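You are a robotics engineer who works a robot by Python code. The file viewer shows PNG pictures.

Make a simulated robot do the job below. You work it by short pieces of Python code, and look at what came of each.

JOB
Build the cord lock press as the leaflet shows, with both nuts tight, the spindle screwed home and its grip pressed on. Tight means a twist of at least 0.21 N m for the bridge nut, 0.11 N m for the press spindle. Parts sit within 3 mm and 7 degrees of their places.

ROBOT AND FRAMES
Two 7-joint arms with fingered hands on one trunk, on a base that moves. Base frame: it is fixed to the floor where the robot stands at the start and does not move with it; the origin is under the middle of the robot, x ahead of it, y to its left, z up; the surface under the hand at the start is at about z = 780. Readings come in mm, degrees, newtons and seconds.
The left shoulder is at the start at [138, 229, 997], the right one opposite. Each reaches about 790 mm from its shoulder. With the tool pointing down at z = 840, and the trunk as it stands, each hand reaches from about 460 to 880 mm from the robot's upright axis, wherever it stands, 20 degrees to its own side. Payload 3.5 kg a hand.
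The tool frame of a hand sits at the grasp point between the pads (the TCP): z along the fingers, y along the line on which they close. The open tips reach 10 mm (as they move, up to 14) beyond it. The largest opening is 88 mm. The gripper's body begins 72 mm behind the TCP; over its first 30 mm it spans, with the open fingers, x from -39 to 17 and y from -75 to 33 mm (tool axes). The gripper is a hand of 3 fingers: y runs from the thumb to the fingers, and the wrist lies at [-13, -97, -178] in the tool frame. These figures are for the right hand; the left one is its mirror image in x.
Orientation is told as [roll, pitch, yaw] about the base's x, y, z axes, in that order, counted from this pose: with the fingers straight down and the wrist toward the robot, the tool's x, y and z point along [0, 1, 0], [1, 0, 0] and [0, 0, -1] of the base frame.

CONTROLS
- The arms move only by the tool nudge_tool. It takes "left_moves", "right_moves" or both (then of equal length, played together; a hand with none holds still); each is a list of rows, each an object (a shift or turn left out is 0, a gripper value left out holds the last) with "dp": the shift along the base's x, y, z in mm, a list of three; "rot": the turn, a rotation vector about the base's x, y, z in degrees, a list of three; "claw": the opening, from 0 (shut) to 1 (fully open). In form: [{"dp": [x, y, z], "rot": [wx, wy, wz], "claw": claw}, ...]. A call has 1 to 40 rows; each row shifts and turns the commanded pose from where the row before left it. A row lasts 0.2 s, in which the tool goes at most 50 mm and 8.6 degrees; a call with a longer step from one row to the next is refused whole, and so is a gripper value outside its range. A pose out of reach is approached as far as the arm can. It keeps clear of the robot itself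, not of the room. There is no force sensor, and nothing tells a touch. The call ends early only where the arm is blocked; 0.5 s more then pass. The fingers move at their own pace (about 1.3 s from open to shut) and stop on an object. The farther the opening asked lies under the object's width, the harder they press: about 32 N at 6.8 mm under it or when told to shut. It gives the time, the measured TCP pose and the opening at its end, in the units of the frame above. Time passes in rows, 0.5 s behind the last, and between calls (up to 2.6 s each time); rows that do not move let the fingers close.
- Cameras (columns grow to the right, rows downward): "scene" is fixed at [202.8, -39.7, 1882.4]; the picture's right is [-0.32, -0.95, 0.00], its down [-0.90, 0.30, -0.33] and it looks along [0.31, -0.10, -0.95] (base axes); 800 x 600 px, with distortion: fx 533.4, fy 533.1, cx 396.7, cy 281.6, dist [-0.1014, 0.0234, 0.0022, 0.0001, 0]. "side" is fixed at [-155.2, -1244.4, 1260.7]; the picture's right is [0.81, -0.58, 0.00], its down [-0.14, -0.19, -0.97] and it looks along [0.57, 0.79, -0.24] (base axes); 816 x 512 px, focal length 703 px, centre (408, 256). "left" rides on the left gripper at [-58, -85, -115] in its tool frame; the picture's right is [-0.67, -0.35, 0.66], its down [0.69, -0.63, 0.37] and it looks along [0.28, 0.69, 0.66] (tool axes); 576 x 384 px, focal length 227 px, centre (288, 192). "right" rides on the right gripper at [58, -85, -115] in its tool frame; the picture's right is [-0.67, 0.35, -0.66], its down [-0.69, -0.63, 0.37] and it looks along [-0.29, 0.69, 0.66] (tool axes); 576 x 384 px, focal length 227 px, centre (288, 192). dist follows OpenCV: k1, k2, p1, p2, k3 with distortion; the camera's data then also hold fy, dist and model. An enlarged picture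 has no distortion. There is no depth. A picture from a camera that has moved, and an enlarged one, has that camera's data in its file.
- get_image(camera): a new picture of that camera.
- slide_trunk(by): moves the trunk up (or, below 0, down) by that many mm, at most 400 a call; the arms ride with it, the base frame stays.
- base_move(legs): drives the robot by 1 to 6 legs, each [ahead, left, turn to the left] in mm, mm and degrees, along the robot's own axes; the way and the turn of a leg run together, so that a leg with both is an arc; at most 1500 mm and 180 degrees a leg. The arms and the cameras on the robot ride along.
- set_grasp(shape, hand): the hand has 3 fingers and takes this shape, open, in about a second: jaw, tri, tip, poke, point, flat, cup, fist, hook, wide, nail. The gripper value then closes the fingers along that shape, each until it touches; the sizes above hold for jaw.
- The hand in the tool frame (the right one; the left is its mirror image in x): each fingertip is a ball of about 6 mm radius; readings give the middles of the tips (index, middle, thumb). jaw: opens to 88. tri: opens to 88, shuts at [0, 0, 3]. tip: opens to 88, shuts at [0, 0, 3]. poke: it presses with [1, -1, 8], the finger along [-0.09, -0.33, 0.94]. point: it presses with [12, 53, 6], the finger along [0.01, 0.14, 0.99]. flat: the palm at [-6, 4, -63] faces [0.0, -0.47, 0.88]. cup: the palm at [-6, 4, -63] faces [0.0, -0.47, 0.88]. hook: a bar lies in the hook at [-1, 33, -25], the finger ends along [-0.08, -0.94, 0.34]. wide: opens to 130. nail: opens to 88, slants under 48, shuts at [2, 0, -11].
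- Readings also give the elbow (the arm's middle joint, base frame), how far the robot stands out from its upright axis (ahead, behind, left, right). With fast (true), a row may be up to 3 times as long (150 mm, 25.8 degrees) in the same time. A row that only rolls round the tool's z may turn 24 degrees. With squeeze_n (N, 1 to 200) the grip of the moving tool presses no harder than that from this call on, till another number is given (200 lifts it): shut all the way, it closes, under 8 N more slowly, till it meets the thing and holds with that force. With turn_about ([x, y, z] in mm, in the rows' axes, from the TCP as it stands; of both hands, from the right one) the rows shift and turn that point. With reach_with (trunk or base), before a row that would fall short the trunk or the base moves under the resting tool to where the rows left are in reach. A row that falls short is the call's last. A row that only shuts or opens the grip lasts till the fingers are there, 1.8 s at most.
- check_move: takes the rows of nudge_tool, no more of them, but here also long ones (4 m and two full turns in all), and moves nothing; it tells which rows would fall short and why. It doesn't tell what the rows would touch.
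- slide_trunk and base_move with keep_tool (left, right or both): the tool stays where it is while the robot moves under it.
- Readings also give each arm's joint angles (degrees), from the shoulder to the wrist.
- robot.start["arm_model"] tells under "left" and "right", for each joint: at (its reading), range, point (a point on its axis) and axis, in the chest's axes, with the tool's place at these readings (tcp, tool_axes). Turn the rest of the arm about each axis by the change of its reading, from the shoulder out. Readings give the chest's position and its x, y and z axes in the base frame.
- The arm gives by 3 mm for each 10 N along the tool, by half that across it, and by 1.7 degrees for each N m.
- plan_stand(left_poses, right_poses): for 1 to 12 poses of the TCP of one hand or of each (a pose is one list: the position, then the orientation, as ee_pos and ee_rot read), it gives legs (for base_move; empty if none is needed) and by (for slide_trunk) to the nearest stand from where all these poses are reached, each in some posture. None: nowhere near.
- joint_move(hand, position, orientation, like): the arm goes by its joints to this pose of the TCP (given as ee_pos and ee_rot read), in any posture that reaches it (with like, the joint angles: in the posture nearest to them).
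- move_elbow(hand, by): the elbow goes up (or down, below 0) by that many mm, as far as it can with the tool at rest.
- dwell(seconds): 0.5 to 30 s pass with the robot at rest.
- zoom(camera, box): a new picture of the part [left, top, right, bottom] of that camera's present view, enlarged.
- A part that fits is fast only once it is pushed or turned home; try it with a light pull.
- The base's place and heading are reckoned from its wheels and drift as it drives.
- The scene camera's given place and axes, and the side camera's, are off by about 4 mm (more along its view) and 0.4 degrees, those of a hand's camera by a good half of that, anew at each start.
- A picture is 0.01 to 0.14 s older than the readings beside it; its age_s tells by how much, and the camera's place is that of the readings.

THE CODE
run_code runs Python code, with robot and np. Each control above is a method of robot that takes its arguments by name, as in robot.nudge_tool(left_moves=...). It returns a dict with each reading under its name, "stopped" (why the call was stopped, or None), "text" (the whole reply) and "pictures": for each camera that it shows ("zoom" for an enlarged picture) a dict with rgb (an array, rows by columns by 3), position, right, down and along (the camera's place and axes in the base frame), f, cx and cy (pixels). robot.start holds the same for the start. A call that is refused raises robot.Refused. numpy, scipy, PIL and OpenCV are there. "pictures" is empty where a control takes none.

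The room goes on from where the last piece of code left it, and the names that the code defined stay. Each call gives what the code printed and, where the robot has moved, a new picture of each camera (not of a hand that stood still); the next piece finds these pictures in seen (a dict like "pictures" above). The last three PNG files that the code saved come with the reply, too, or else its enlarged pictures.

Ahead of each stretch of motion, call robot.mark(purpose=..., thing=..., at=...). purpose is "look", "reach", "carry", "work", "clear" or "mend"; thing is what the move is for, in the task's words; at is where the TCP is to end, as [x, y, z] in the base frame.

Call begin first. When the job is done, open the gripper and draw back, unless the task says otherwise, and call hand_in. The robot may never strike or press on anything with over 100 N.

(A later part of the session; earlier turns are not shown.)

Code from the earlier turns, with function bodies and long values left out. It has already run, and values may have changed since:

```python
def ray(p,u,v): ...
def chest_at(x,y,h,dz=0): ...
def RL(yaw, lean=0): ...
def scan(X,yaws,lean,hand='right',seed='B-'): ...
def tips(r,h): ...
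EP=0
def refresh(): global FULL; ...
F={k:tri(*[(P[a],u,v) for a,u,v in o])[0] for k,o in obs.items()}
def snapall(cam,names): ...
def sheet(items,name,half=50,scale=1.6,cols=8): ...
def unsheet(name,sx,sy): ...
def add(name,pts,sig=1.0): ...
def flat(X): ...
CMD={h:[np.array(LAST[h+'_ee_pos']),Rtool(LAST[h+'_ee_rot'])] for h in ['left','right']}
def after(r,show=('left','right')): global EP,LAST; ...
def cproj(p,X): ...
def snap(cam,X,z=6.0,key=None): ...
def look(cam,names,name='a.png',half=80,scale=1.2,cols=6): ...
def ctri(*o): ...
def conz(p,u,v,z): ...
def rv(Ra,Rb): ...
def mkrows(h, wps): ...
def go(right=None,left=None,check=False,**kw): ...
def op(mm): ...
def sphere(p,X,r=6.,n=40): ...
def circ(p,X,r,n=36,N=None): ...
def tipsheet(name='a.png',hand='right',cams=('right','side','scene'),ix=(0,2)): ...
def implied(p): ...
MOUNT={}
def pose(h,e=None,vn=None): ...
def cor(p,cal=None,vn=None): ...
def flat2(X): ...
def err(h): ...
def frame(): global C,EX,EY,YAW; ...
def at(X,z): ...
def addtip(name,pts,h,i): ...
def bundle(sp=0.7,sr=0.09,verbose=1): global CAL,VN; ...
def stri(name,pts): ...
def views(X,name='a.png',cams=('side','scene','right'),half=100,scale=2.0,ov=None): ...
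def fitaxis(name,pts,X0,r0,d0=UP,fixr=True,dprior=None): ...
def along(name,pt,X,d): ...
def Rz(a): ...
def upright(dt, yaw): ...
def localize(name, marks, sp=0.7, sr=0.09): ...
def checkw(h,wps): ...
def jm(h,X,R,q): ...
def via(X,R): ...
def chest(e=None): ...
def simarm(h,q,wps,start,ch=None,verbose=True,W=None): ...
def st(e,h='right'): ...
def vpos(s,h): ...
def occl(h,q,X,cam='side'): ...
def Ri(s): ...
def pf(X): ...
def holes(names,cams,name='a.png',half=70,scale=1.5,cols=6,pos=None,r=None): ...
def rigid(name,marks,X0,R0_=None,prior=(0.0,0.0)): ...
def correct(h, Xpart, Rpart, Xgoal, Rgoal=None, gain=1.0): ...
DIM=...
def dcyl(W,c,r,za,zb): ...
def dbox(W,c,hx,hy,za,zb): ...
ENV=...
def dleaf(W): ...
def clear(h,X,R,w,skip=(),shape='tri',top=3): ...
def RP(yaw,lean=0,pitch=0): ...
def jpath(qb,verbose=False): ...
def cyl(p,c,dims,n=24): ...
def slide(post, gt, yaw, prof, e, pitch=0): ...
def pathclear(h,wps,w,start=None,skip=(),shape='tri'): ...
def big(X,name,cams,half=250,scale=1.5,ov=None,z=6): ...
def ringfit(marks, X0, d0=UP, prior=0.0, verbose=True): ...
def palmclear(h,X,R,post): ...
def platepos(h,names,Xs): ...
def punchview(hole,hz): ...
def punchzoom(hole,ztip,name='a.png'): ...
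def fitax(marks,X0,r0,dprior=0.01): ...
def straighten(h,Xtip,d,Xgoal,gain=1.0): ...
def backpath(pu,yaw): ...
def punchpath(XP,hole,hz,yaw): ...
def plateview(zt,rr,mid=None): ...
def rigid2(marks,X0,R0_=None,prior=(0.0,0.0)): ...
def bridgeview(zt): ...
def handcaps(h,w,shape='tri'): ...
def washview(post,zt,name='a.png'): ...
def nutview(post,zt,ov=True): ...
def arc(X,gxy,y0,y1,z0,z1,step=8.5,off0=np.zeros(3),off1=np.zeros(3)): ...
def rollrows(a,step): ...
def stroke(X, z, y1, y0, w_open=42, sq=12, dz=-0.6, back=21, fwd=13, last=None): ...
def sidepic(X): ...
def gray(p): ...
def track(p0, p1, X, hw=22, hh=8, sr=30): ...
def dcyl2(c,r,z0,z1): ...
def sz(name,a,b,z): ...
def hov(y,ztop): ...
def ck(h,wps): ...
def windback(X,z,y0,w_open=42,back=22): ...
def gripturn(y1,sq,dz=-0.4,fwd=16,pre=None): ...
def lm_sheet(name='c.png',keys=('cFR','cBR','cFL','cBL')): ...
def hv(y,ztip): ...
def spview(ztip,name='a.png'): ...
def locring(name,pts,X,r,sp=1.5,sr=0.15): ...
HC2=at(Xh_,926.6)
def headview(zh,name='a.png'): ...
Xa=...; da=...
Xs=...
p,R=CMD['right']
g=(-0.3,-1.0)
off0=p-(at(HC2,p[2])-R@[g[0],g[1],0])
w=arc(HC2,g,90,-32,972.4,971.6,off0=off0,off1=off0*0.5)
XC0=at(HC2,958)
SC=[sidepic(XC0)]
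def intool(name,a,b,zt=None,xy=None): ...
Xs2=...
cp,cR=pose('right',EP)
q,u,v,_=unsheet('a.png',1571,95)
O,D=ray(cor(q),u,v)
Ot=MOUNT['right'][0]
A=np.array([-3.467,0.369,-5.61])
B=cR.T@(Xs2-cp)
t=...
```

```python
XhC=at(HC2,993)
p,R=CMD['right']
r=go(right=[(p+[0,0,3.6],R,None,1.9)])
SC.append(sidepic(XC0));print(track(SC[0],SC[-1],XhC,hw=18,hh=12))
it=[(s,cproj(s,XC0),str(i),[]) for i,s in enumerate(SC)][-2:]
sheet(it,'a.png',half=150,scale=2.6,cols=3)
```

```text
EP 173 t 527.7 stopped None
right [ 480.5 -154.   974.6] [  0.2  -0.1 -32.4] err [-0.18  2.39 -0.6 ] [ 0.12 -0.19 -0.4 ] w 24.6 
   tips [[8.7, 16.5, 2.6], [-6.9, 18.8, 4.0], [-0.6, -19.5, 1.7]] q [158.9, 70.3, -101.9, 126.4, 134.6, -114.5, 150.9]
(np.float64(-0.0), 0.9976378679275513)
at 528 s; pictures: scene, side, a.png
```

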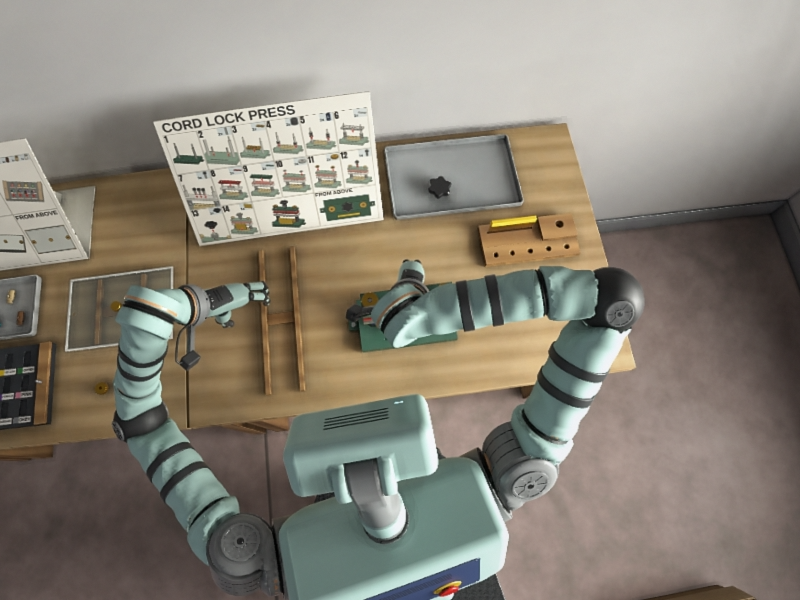

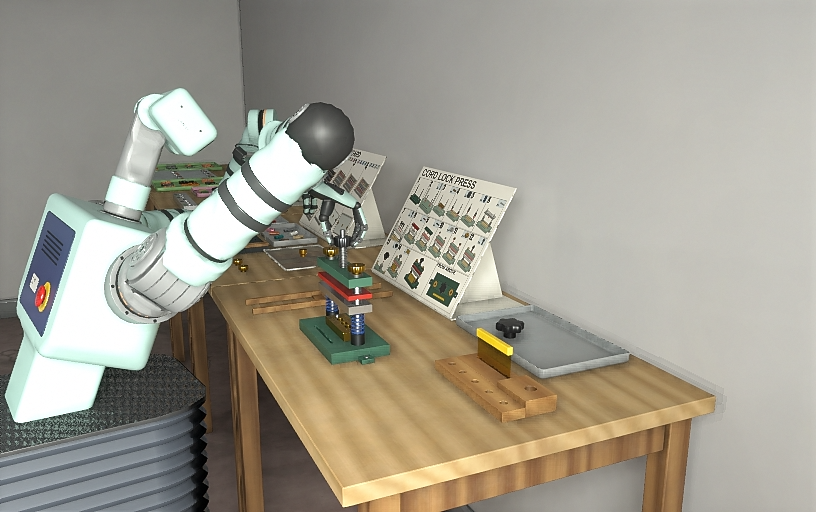

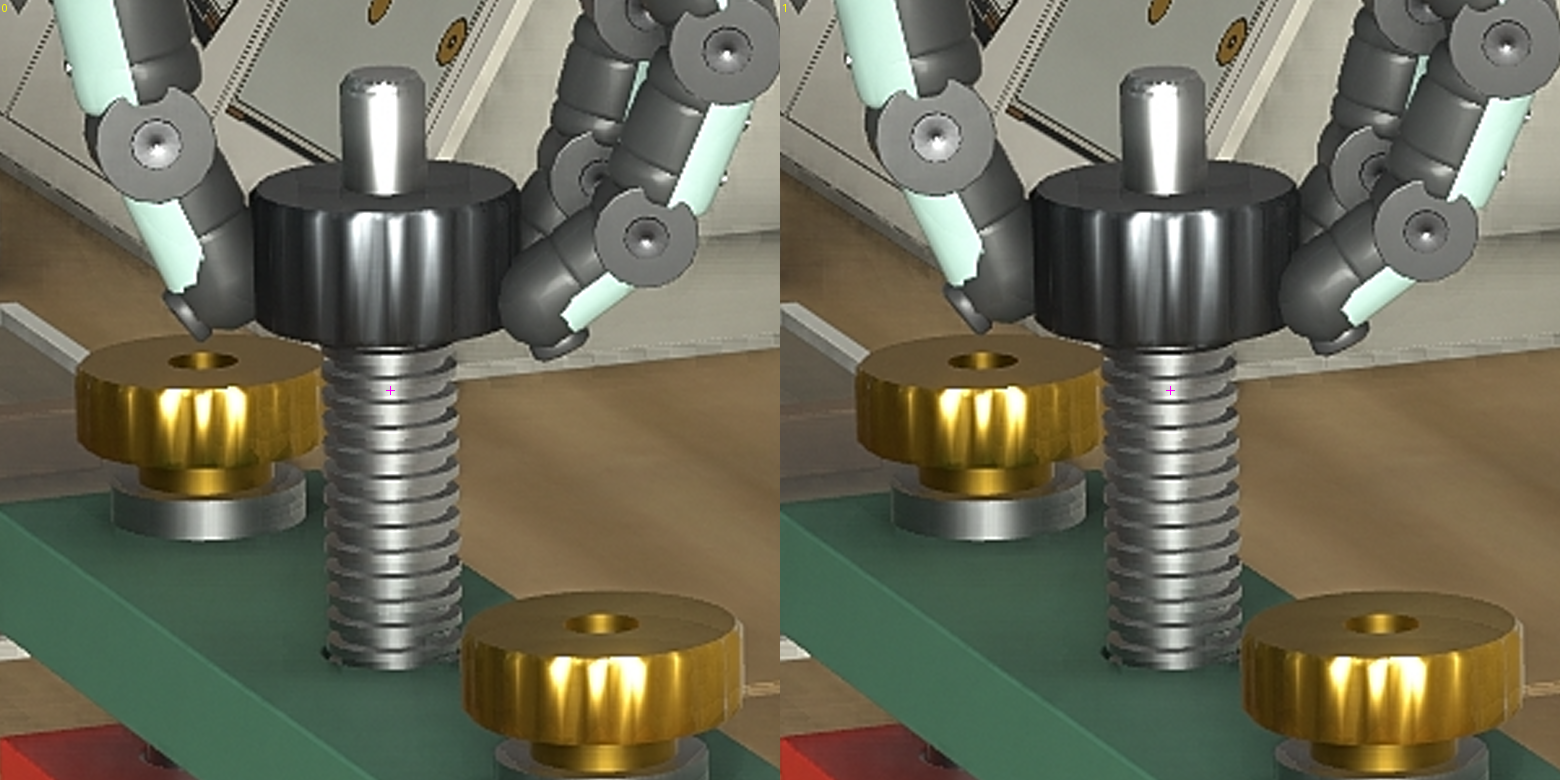

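```python
zh=982.4;zh0=982.4
print(ck('right',[(at(HC2,977),RL(30)),(at(HC2,977),RL(94)),(at(HC2,976),RL(30)),(at(HC2,975),RL(-34))])[:200])
r=stroke(HC2,z=zh-4.5,y1=-34,y0=92,w_open=44,sq=12,dz=-2.2,back=22,fwd=16)
SC.append(sidepic(XC0));d,m=track(SC[0],SC[-1],XhC,hw=18,hh=12);zh=zh0+d;print('head top',round(zh,2),round(m,2))
it=[(s,cproj(s,XC0),str(i),[]) for i,s in enumerate(SC)][-2:]
sheet(it,'a.png',half=150,scale=2.6,cols=3)
```

```text
every row is in reach
EP 174 t 534.2 stopped None
right [ 482.1 -156.1  975.8] [  0.3  -0.3 -34.5] err [ 2.3  -0.07  0.1 ] [ 0.08 -0.42 -0.5 ] w 22.6 
   tips [[8.4, 16.3, 4.4], [-7.4, 17.5, 3.8], [-0.6, -19.5, 1.7]] q [159.3, 69.7, -102.0, 125.7, 136.5, -116.4, 153.6]
head top 980.31 0.96
at 534 s; pictures: scene, side, a.png
```

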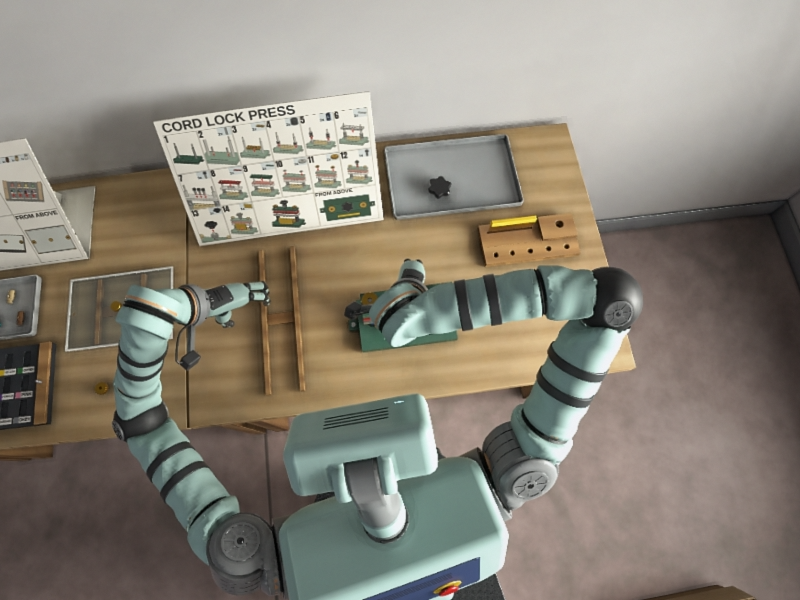

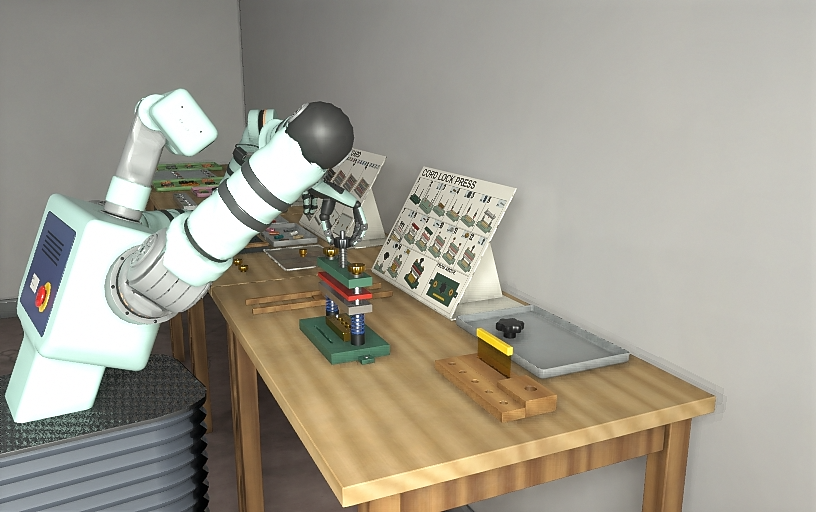

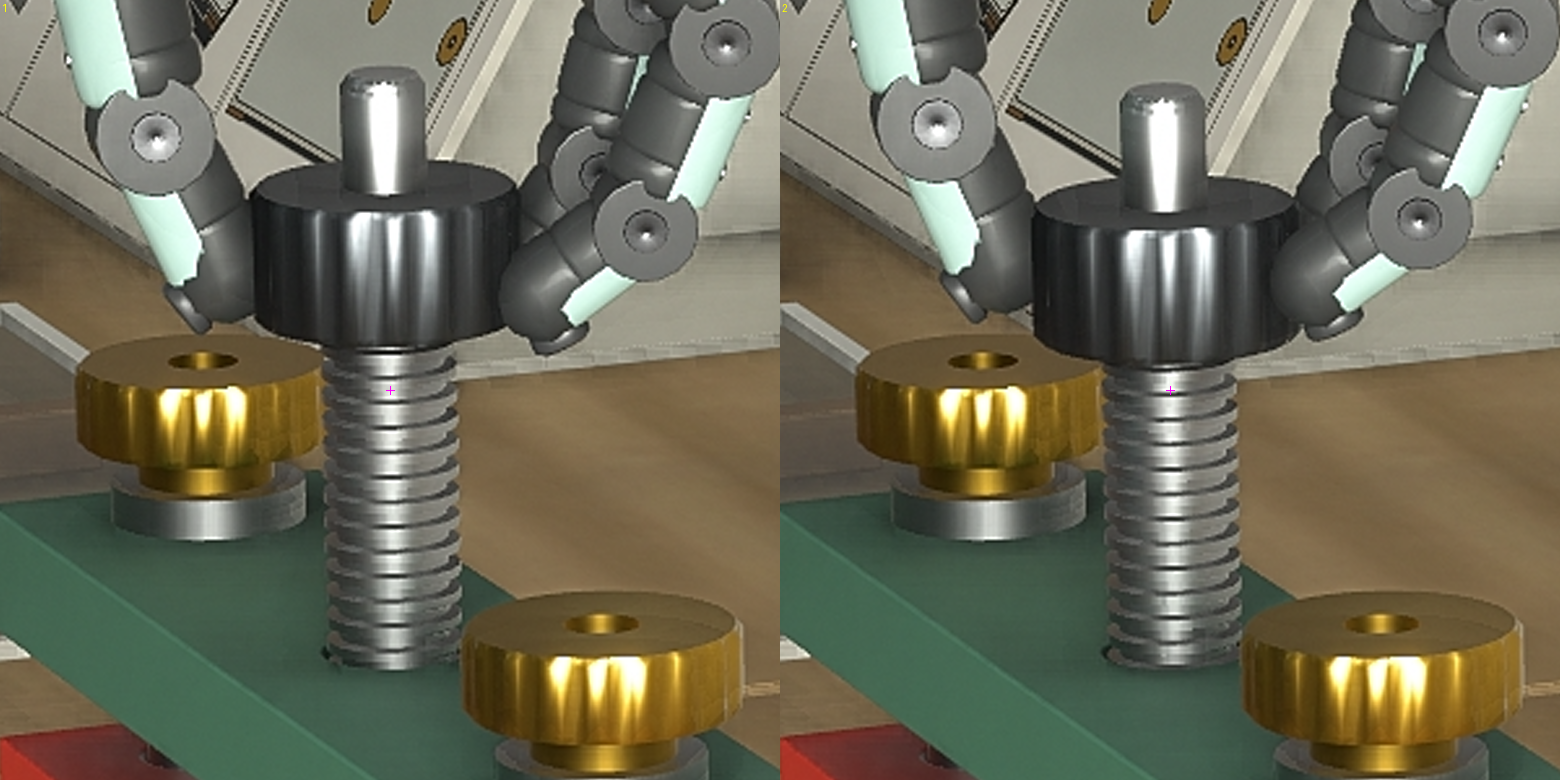

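```python
print([clear('right',at(HC2,951),RL(y),44)[:2] for y in (100,79,40,0,-34)])
def spstroke(y0,y1=-34,sq=12,fwd=17):
    global zh
    r=stroke(HC2,z=zh-4.6,y1=y1,y0=y0,w_open=44,sq=sq,dz=-(y0-y1)/60.,back=22,fwd=fwd)
    SC.append(sidepic(XC0));d,m=track(SC[-2],SC[-1],at(HC2,zh+10.6),hw=18,hh=12);zh+=d;print('head top',round(zh,2),'step',round(d,2),round(m,2))
    return r,d,m
for i in range(5):
    r,d,m=spstroke(93 if zh>975 else 95)
    e=np.array(r['right_ee_pos'])-CMD['right'][0]
    if r['stopped'] or d>-1.6 or m<0.85 or np.abs(e).max()>4: break
it=[(s,cproj(s,XC0),str(i),[]) for i,s in enumerate(SC)][-2:]
sheet(it,'a.png',half=150,scale=2.6,cols=3)
```

```text
[[(14.4, 'bridge'), (18.9, 'nL')], [(14.4, 'bridge'), (19.2, 'nR')], [(14.4, 'bridge'), (23.6, 'nL')], [(15.2, 'bridge'), (42.3, 'nL')], [(14.8, 'bridge'), (35.6, 'nR')]]
EP 175 t 540.7 stopped None
right [ 481.7 -155.2  973.9] [  0.3  -0.5 -34.7] err [1.9  0.83 0.31] [-0.03 -0.58 -0.7 ] w 24.5 
   tips [[8.0, 17.4, 3.2], [-7.0, 17.8, 3.8], [-0.9, -19.3, 1.7]] q [158.0, 69.7, -100.8, 126.2, 136.3, -117.4, 154.8]
head top 978.29 step -2.02 0.96
EP 176 t 546.9 stopped None
right [ 481.1 -156.3  971.5] [  0.1  -0.2 -34.3] err [ 1.3  -0.27 -0.08] [-0.03 -0.22 -0.3 ] w 24.2 
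   tips [[7.9, 16.8, 3.8], [-8.3, 17.1, 4.2], [-0.1, -20.5, 1.6]] q [158.3, 70.0, -101.0, 126.2, 136.4, -117.0, 153.9]
head top 976.12 step -2.17 0.95
EP 177 t 552.9 stopped None
right [ 480.6 -155.1  970.9] [  0.3  -0.3 -34.5] err [0.8  0.93 1.5 ] [ 0.08 -0.42 -0.5 ] w 23.7 
   tips [[7.9, 16.8, 3.8], [-8.2, 16.7, 4.1], [-1.1, -19.5, 1.6]] q [157.0, 69.9, -100.4, 126.6, 135.5, -117.0, 154.8]
head top 974.02 step -2.1 0.95
EP 178 t 559.2 stopped None
right [ 481.5 -155.9  968.1] [  0.4  -0.1 -34.4] err [1.7  0.13 0.83] [ 0.27 -0.31 -0.4 ] w 23.0 
   tips [[8.1, 16.1, 2.6], [-7.3, 16.9, 2.9], [0.2, -20.2, 1.5]] q [155.9, 70.3, -99.1, 126.9, 135.7, -117.8, 155.4]
head top 971.92 step -2.1 0.95
EP 179 t 565.7 stopped None
right [ 479.9 -155.8  966.4] [  0.5   0.1 -34.5] err [0.1  0.23 1.23] [ 0.47 -0.2  -0.5 ] w 23.6 
   tips [[6.3, 17.3, 4.2], [-8.5, 18.0, 2.2], [0.2, -20.2, 1.5]] q [155.3, 70.3, -98.7, 127.0, 135.7, -118.1, 156.0]
head top 969.9 step -2.02 0.94
at 566 s; pictures: scene, right, side, a.png
```

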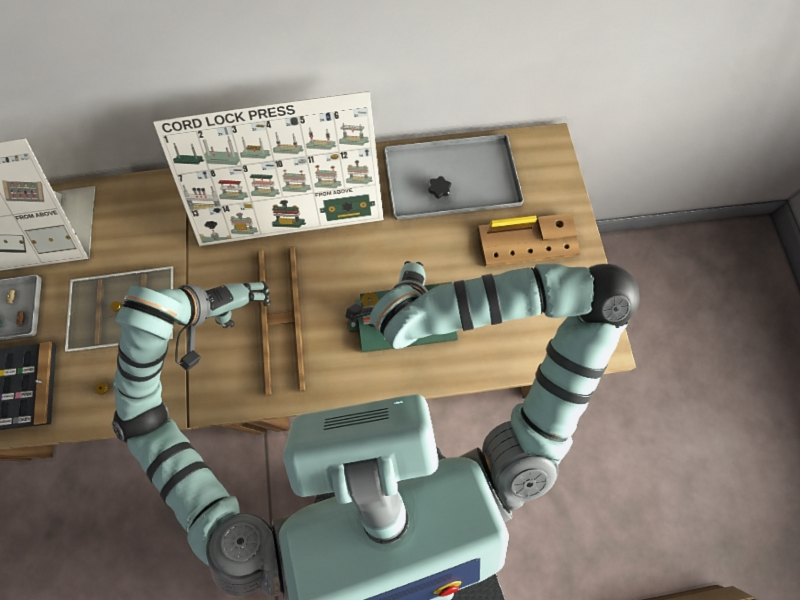

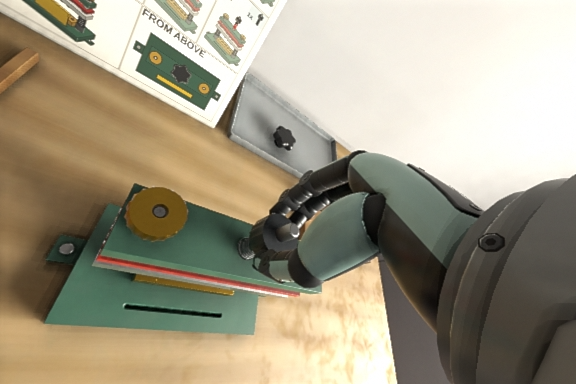

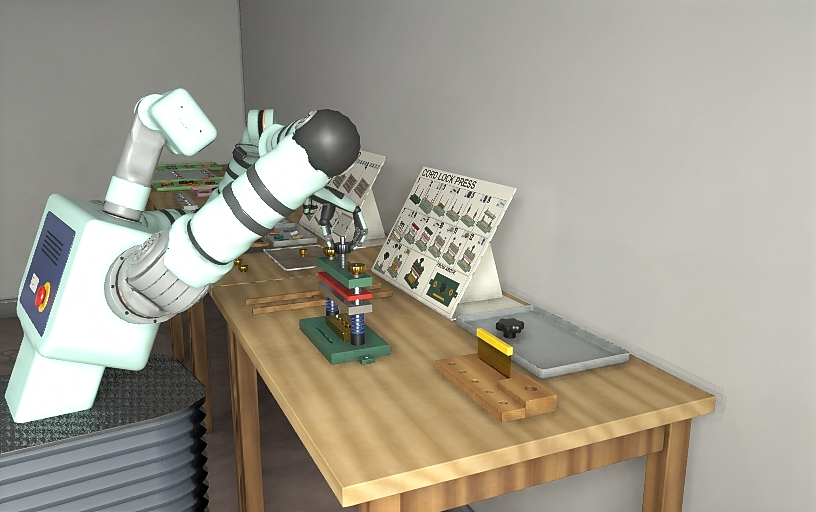

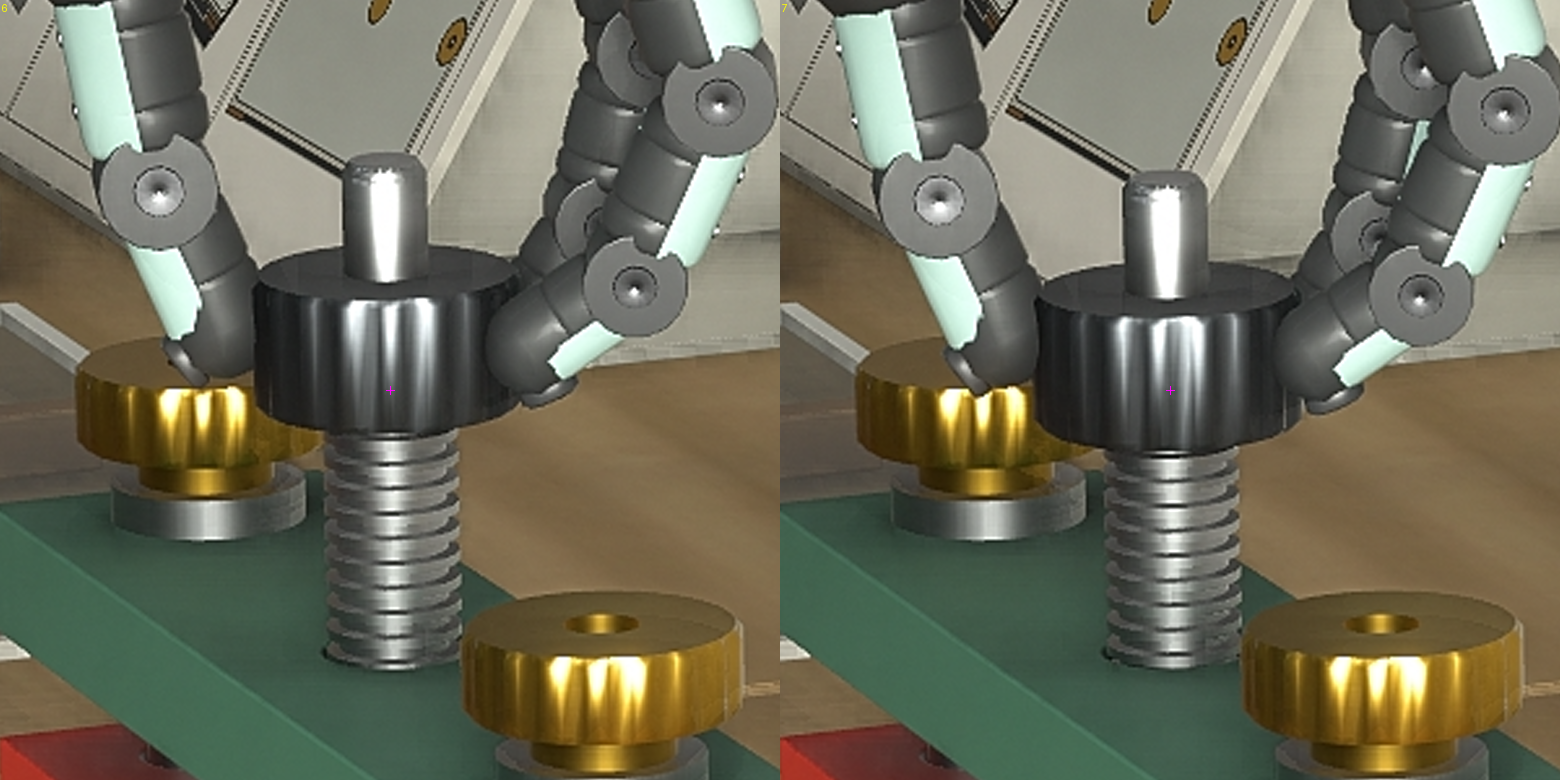

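```python
for i in range(5):
    r,d,m=spstroke(97 if zh>964 else 99)
    e=np.array(r['right_ee_pos'])-CMD['right'][0]
    if r['stopped'] or d>-1.7 or m<0.8 or np.abs(e).max()>4 or zh<959.5: break
it=[(s,cproj(s,XC0),str(i),[]) for i,s in enumerate(SC)][-1:]
q=snap('side',at(HC2,905));it.append((q,cproj(q,at(HC2,905)),'low',[circ(q,at(HC2,896.4),8)]));SL=[q]
sheet(it,'a.png',half=150,scale=2.6,cols=3)
```

```text
EP 180 t 572.2 stopped None
right [ 481.1 -155.8  965.4] [  0.   -0.1 -34.3] err [1.3  0.23 2.28] [-0.06 -0.08 -0.3 ] w 25.6 
   tips [[8.2, 16.8, 2.6], [-7.5, 17.3, 2.9], [0.2, -20.2, 1.5]] q [154.6, 70.0, -98.6, 127.2, 135.3, -118.1, 156.0]
head top 967.72 step -2.18 0.94
EP 181 t 578.3 stopped None
right [ 481.3 -156.5  962.9] [  0.3  -0.2 -34.5] err [ 1.5  -0.47  1.96] [ 0.14 -0.33 -0.5 ] w 22.4 
   tips [[7.9, 15.7, 4.6], [-6.8, 16.7, 4.0], [0.6, -21.3, 2.4]] q [155.4, 70.0, -99.2, 127.3, 135.2, -117.6, 156.0]
head top 965.54 step -2.18 0.96
EP 182 t 584.6 stopped None
right [ 482.1 -155.9  961.1] [  0.6  -0.1 -34.7] err [2.3  0.13 2.34] [ 0.44 -0.42 -0.7 ] w 24.7 
   tips [[7.3, 16.6, 3.5], [-8.0, 18.5, 2.4], [0.1, -20.8, 2.7]] q [153.9, 70.2, -97.9, 127.8, 134.9, -118.3, 157.3]
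head top 963.36 step -2.18 0.97
EP 183 t 590.9 stopped None
right [ 480.3 -156.   958.7] [  0.6  -0.3 -34.5] err [0.5  0.03 2.16] [ 0.33 -0.59 -0.5 ] w 24.7 
   tips [[7.4, 16.7, 3.2], [-6.5, 17.8, 3.5], [0.1, -20.8, 2.7]] q [154.0, 70.3, -98.1, 128.2, 134.5, -117.9, 157.1]
head top 961.17 step -2.19 0.97
EP 184 t 597.3 stopped None
right [ 480.9 -155.3  956.3] [  0.5   0.  -34.6] err [1.1  0.73 1.94] [ 0.41 -0.28 -0.6 ] w 23.1 
   tips [[8.3, 16.8, 3.7], [-8.4, 17.2, 3.2], [0.1, -20.8, 2.7]] q [154.5, 70.3, -98.2, 127.9, 135.1, -118.3, 157.1]
head top 958.99 step -2.19 0.98
at 597 s; pictures: scene, right, side, a.png
```

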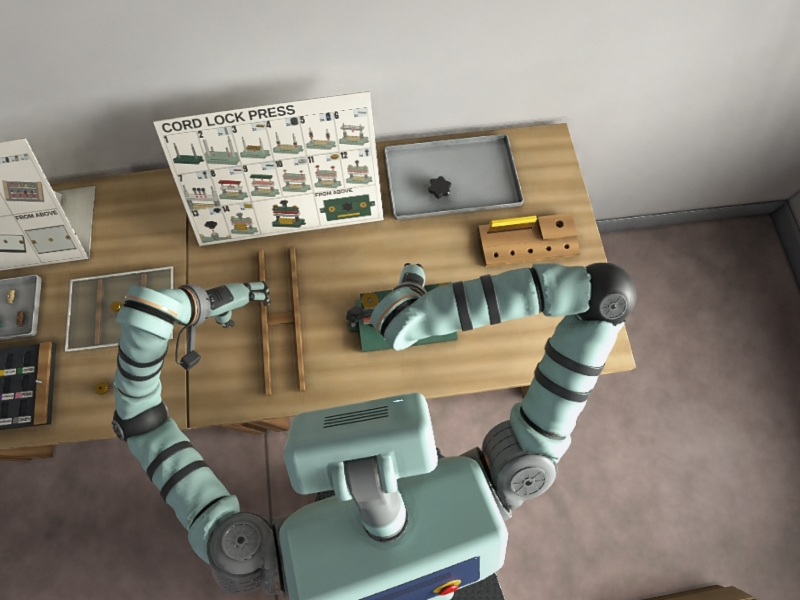

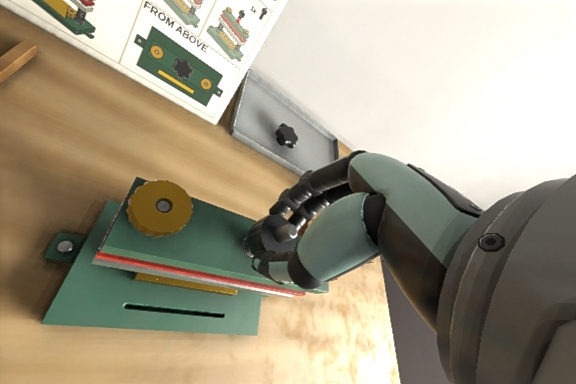

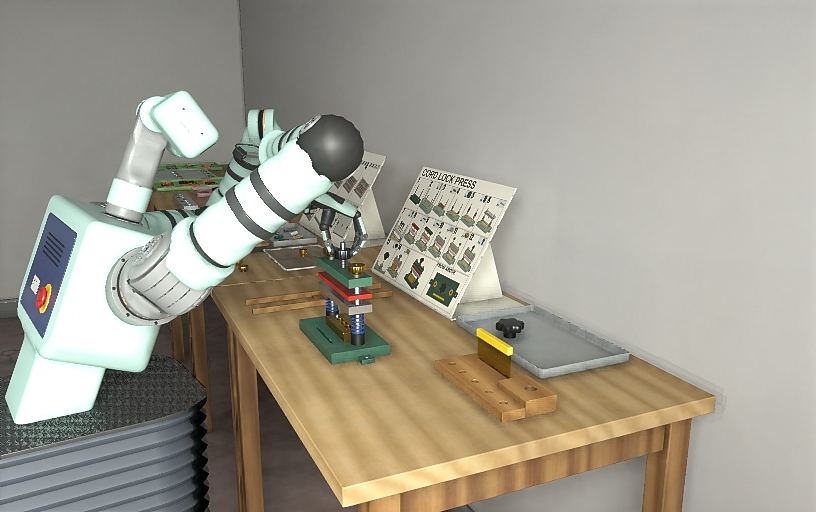

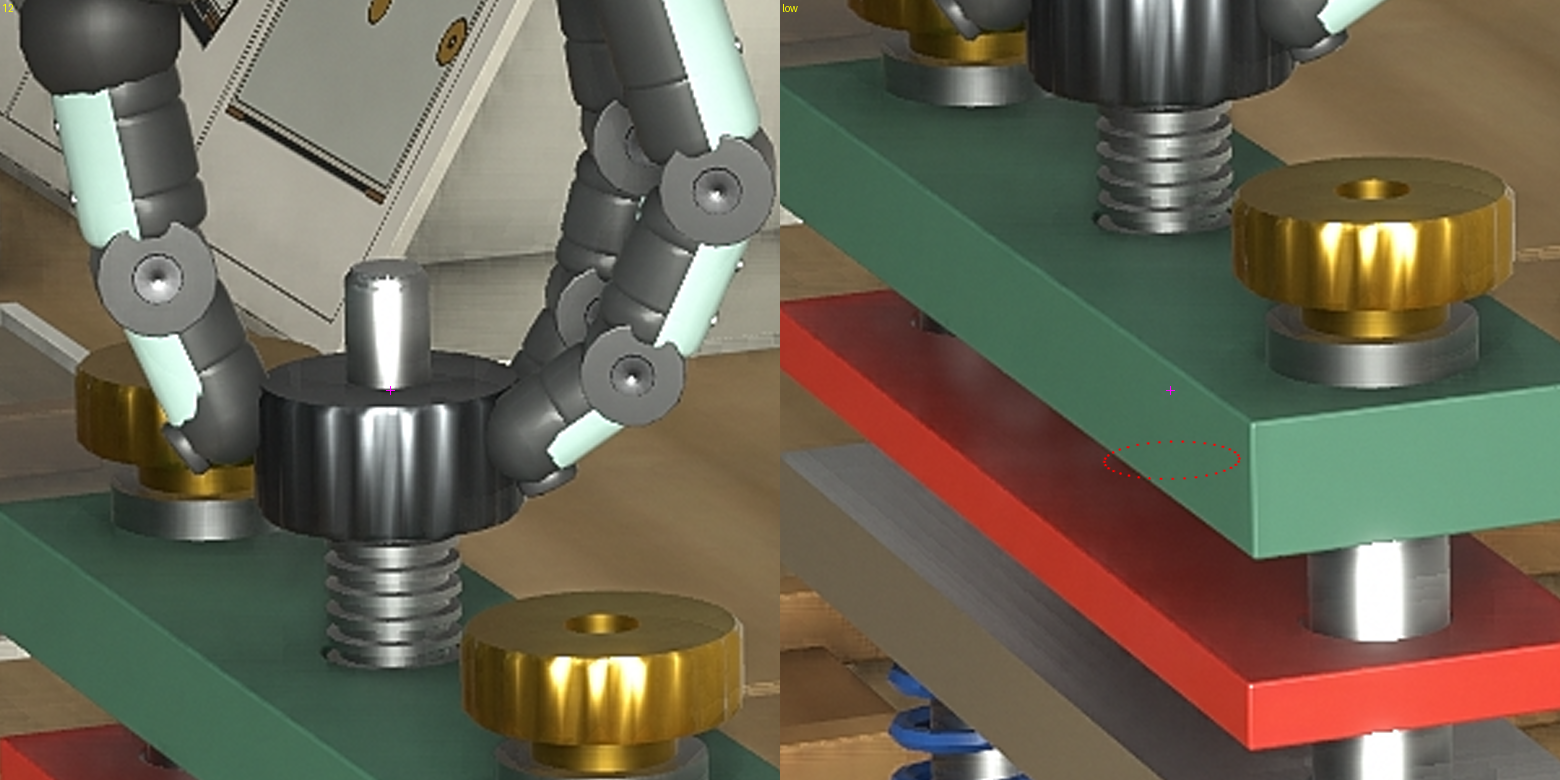

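```python
XRC=at(C-22*EX-90*EY,893)
def redz():
    q=snap('side',at(HC2,905));SL.append(q);return track(SL[0],q,XRC,hw=12,hh=14,sr=20)
CMD['right'][0]=CMD['right'][0]+[0.5,0,1.2]
r,d,m=spstroke(99);print('red',redz())
it=[(SC[-1],cproj(SC[-1],XC0),'',[]),(SL[-1],cproj(SL[-1],at(HC2,905)),'low',[])]
sheet(it,'a.png',half=150,scale=2.6,cols=3)
```

```text
EP 185 t 603.8 stopped None
right [ 481.7 -153.6  955.3] [  0.5  -0.1 -34.1] err [1.9  2.43 3.13] [ 0.36 -0.36 -0.1 ] w 23.5 
   tips [[8.7, 15.3, 3.1], [-7.6, 19.2, 4.6], [0.9, -18.8, 1.8]] q [151.6, 70.1, -96.2, 128.4, 134.1, -118.8, 157.9]
head top 957.19 step -1.8 0.98
red (np.float64(-0.0), 0.9989270567893982)
at 604 s; pictures: scene, right, side, a.png
```

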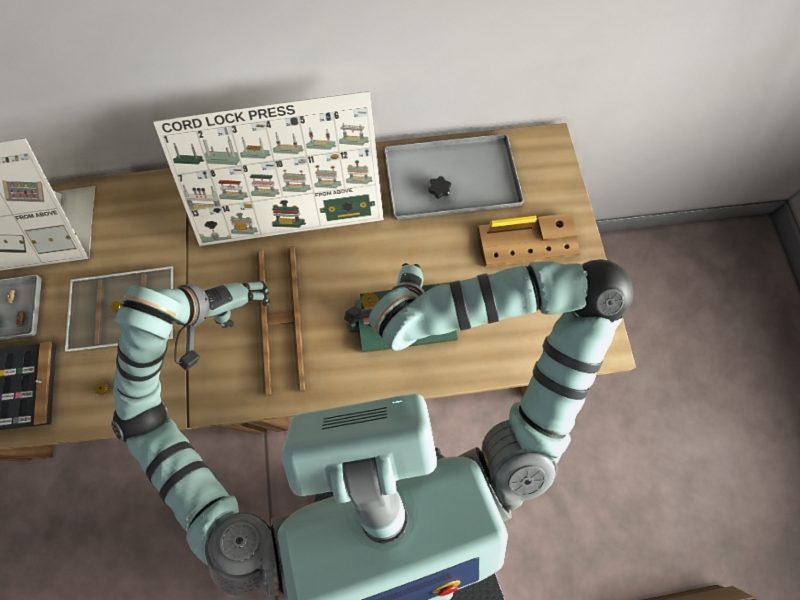

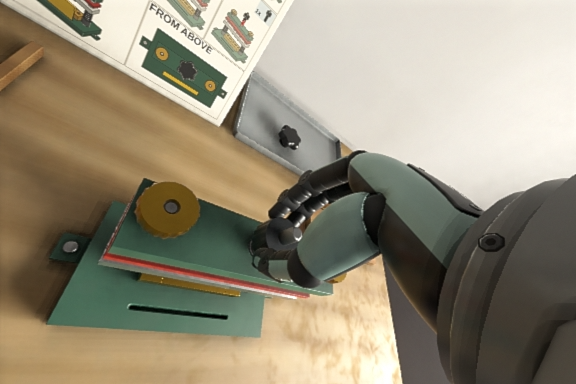

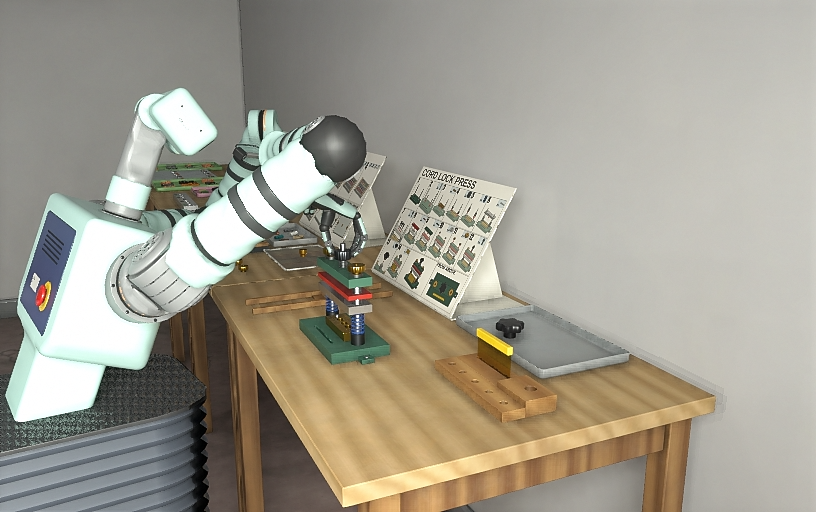

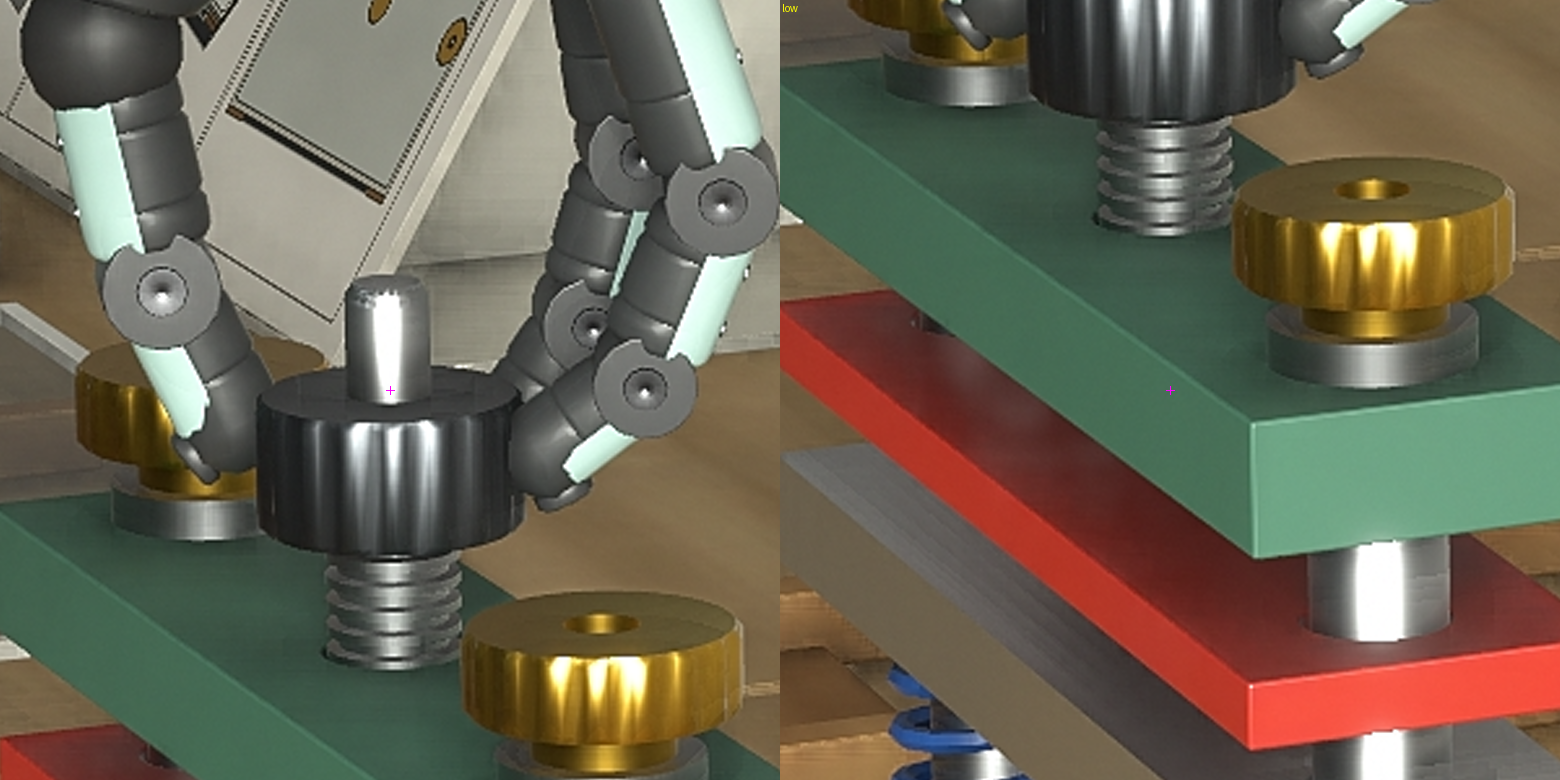

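```python
CMD['right'][0]=CMD['right'][0]+[0.8,0.8,1.5]
r=stroke(HC2,z=zh-4.8,y1=-34,y0=11,w_open=44,sq=22,dz=-0.2,back=22,fwd=9)
SC.append(sidepic(XC0));d,m=track(SC[-2],SC[-1],at(HC2,zh+10.6),hw=18,hh=12);zh+=d;print('head top',round(zh,2),'step',round(d,2),round(m,2),'red',redz())
it=[(s,cproj(s,at(HC2,950)),str(i),[]) for i,s in enumerate(SC)][-3:]
sheet(it,'a.png',half=90,scale=3.4,cols=3)
```

```text
EP 186 t 608.9 stopped None
right [ 480.1 -151.9  952.8] [  0.3   0.  -33.8] err [0.3  4.13 0.61] [ 0.25 -0.17  0.2 ] w 22.3 
   tips [[8.4, 16.4, 3.2], [-6.4, 21.1, 3.7], [-8.4, -16.2, 1.0]] q [150.9, 70.1, -95.6, 128.8, 134.2, -119.2, 158.3]
head top 957.19 step -0.0 0.99 red (np.float64(-0.0), 0.9988836050033569)
at 609 s; pictures: scene, side, a.png
```

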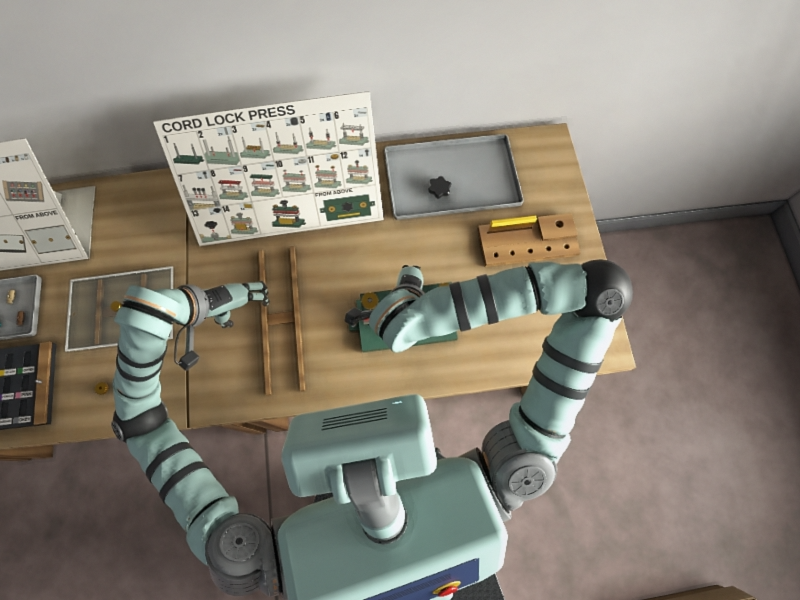

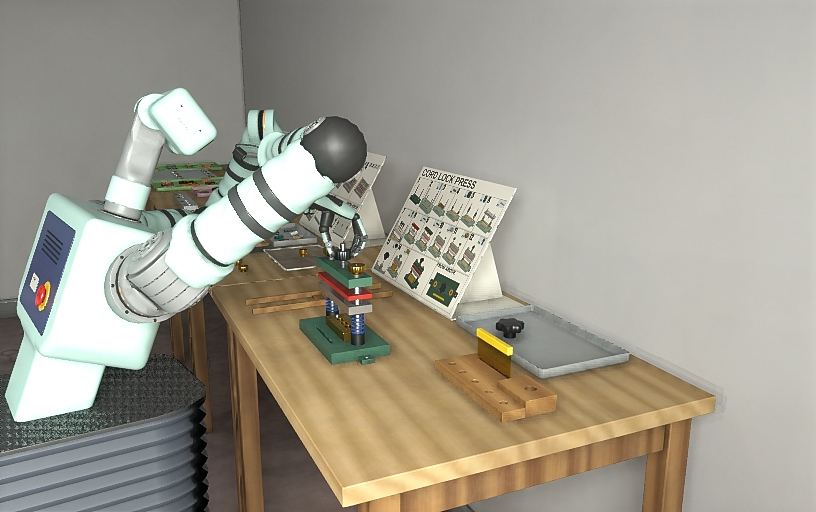

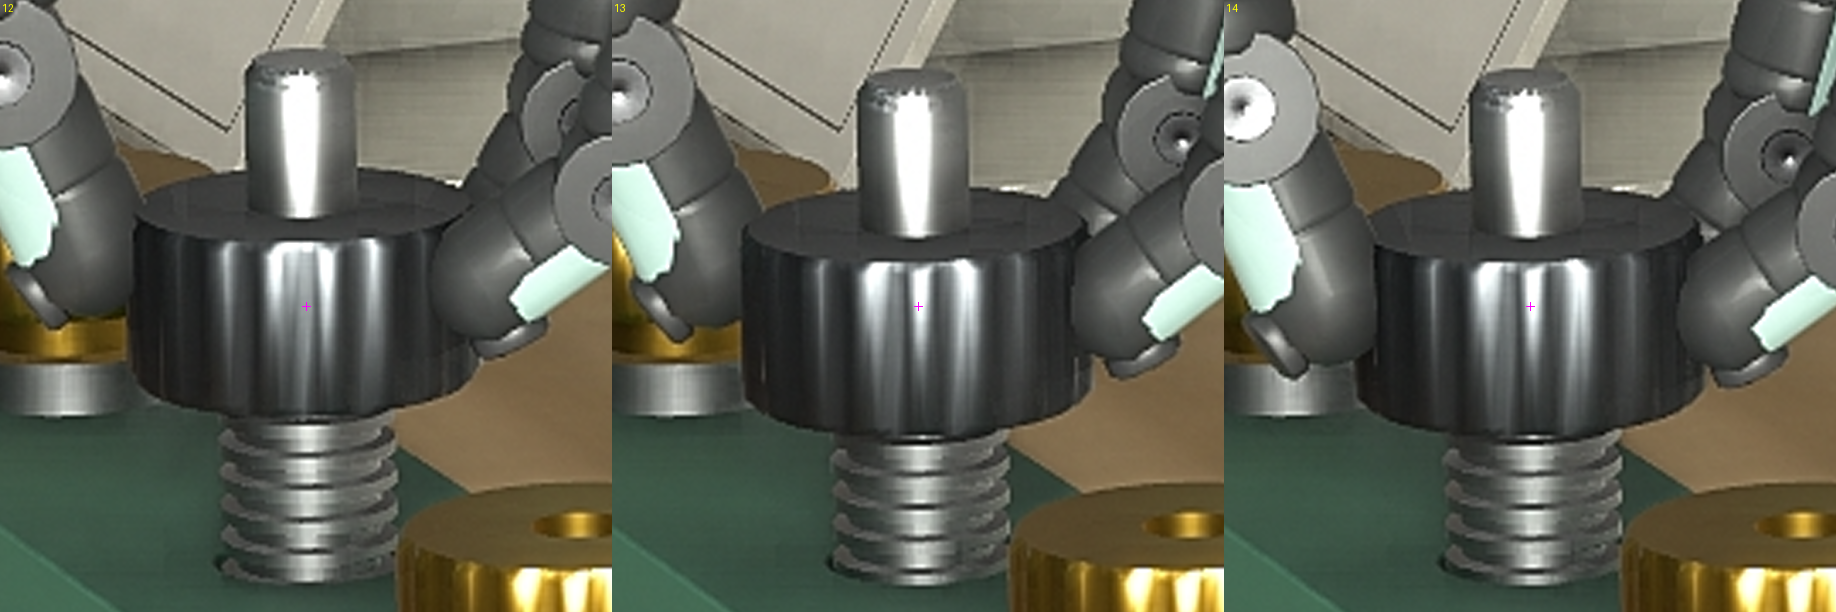

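```python
ENV['spindle']=dcyl2(HC2,16,926.6,957.3);ENV['spin_pin']=dcyl2(HC2,5,957,971)
big(F['knob']-[0,0,10],'b.png',('side','scene'),half=100,scale=4.4)
big(at(HC2,965),'a.png',('side','left','right'),half=100,scale=3,ov=lambda q:cyl(q,at(HC2,957.2),DIM['sp'][:3]),z={'right':4})
```

```text
at 609 s; pictures: b.png, a.png
```

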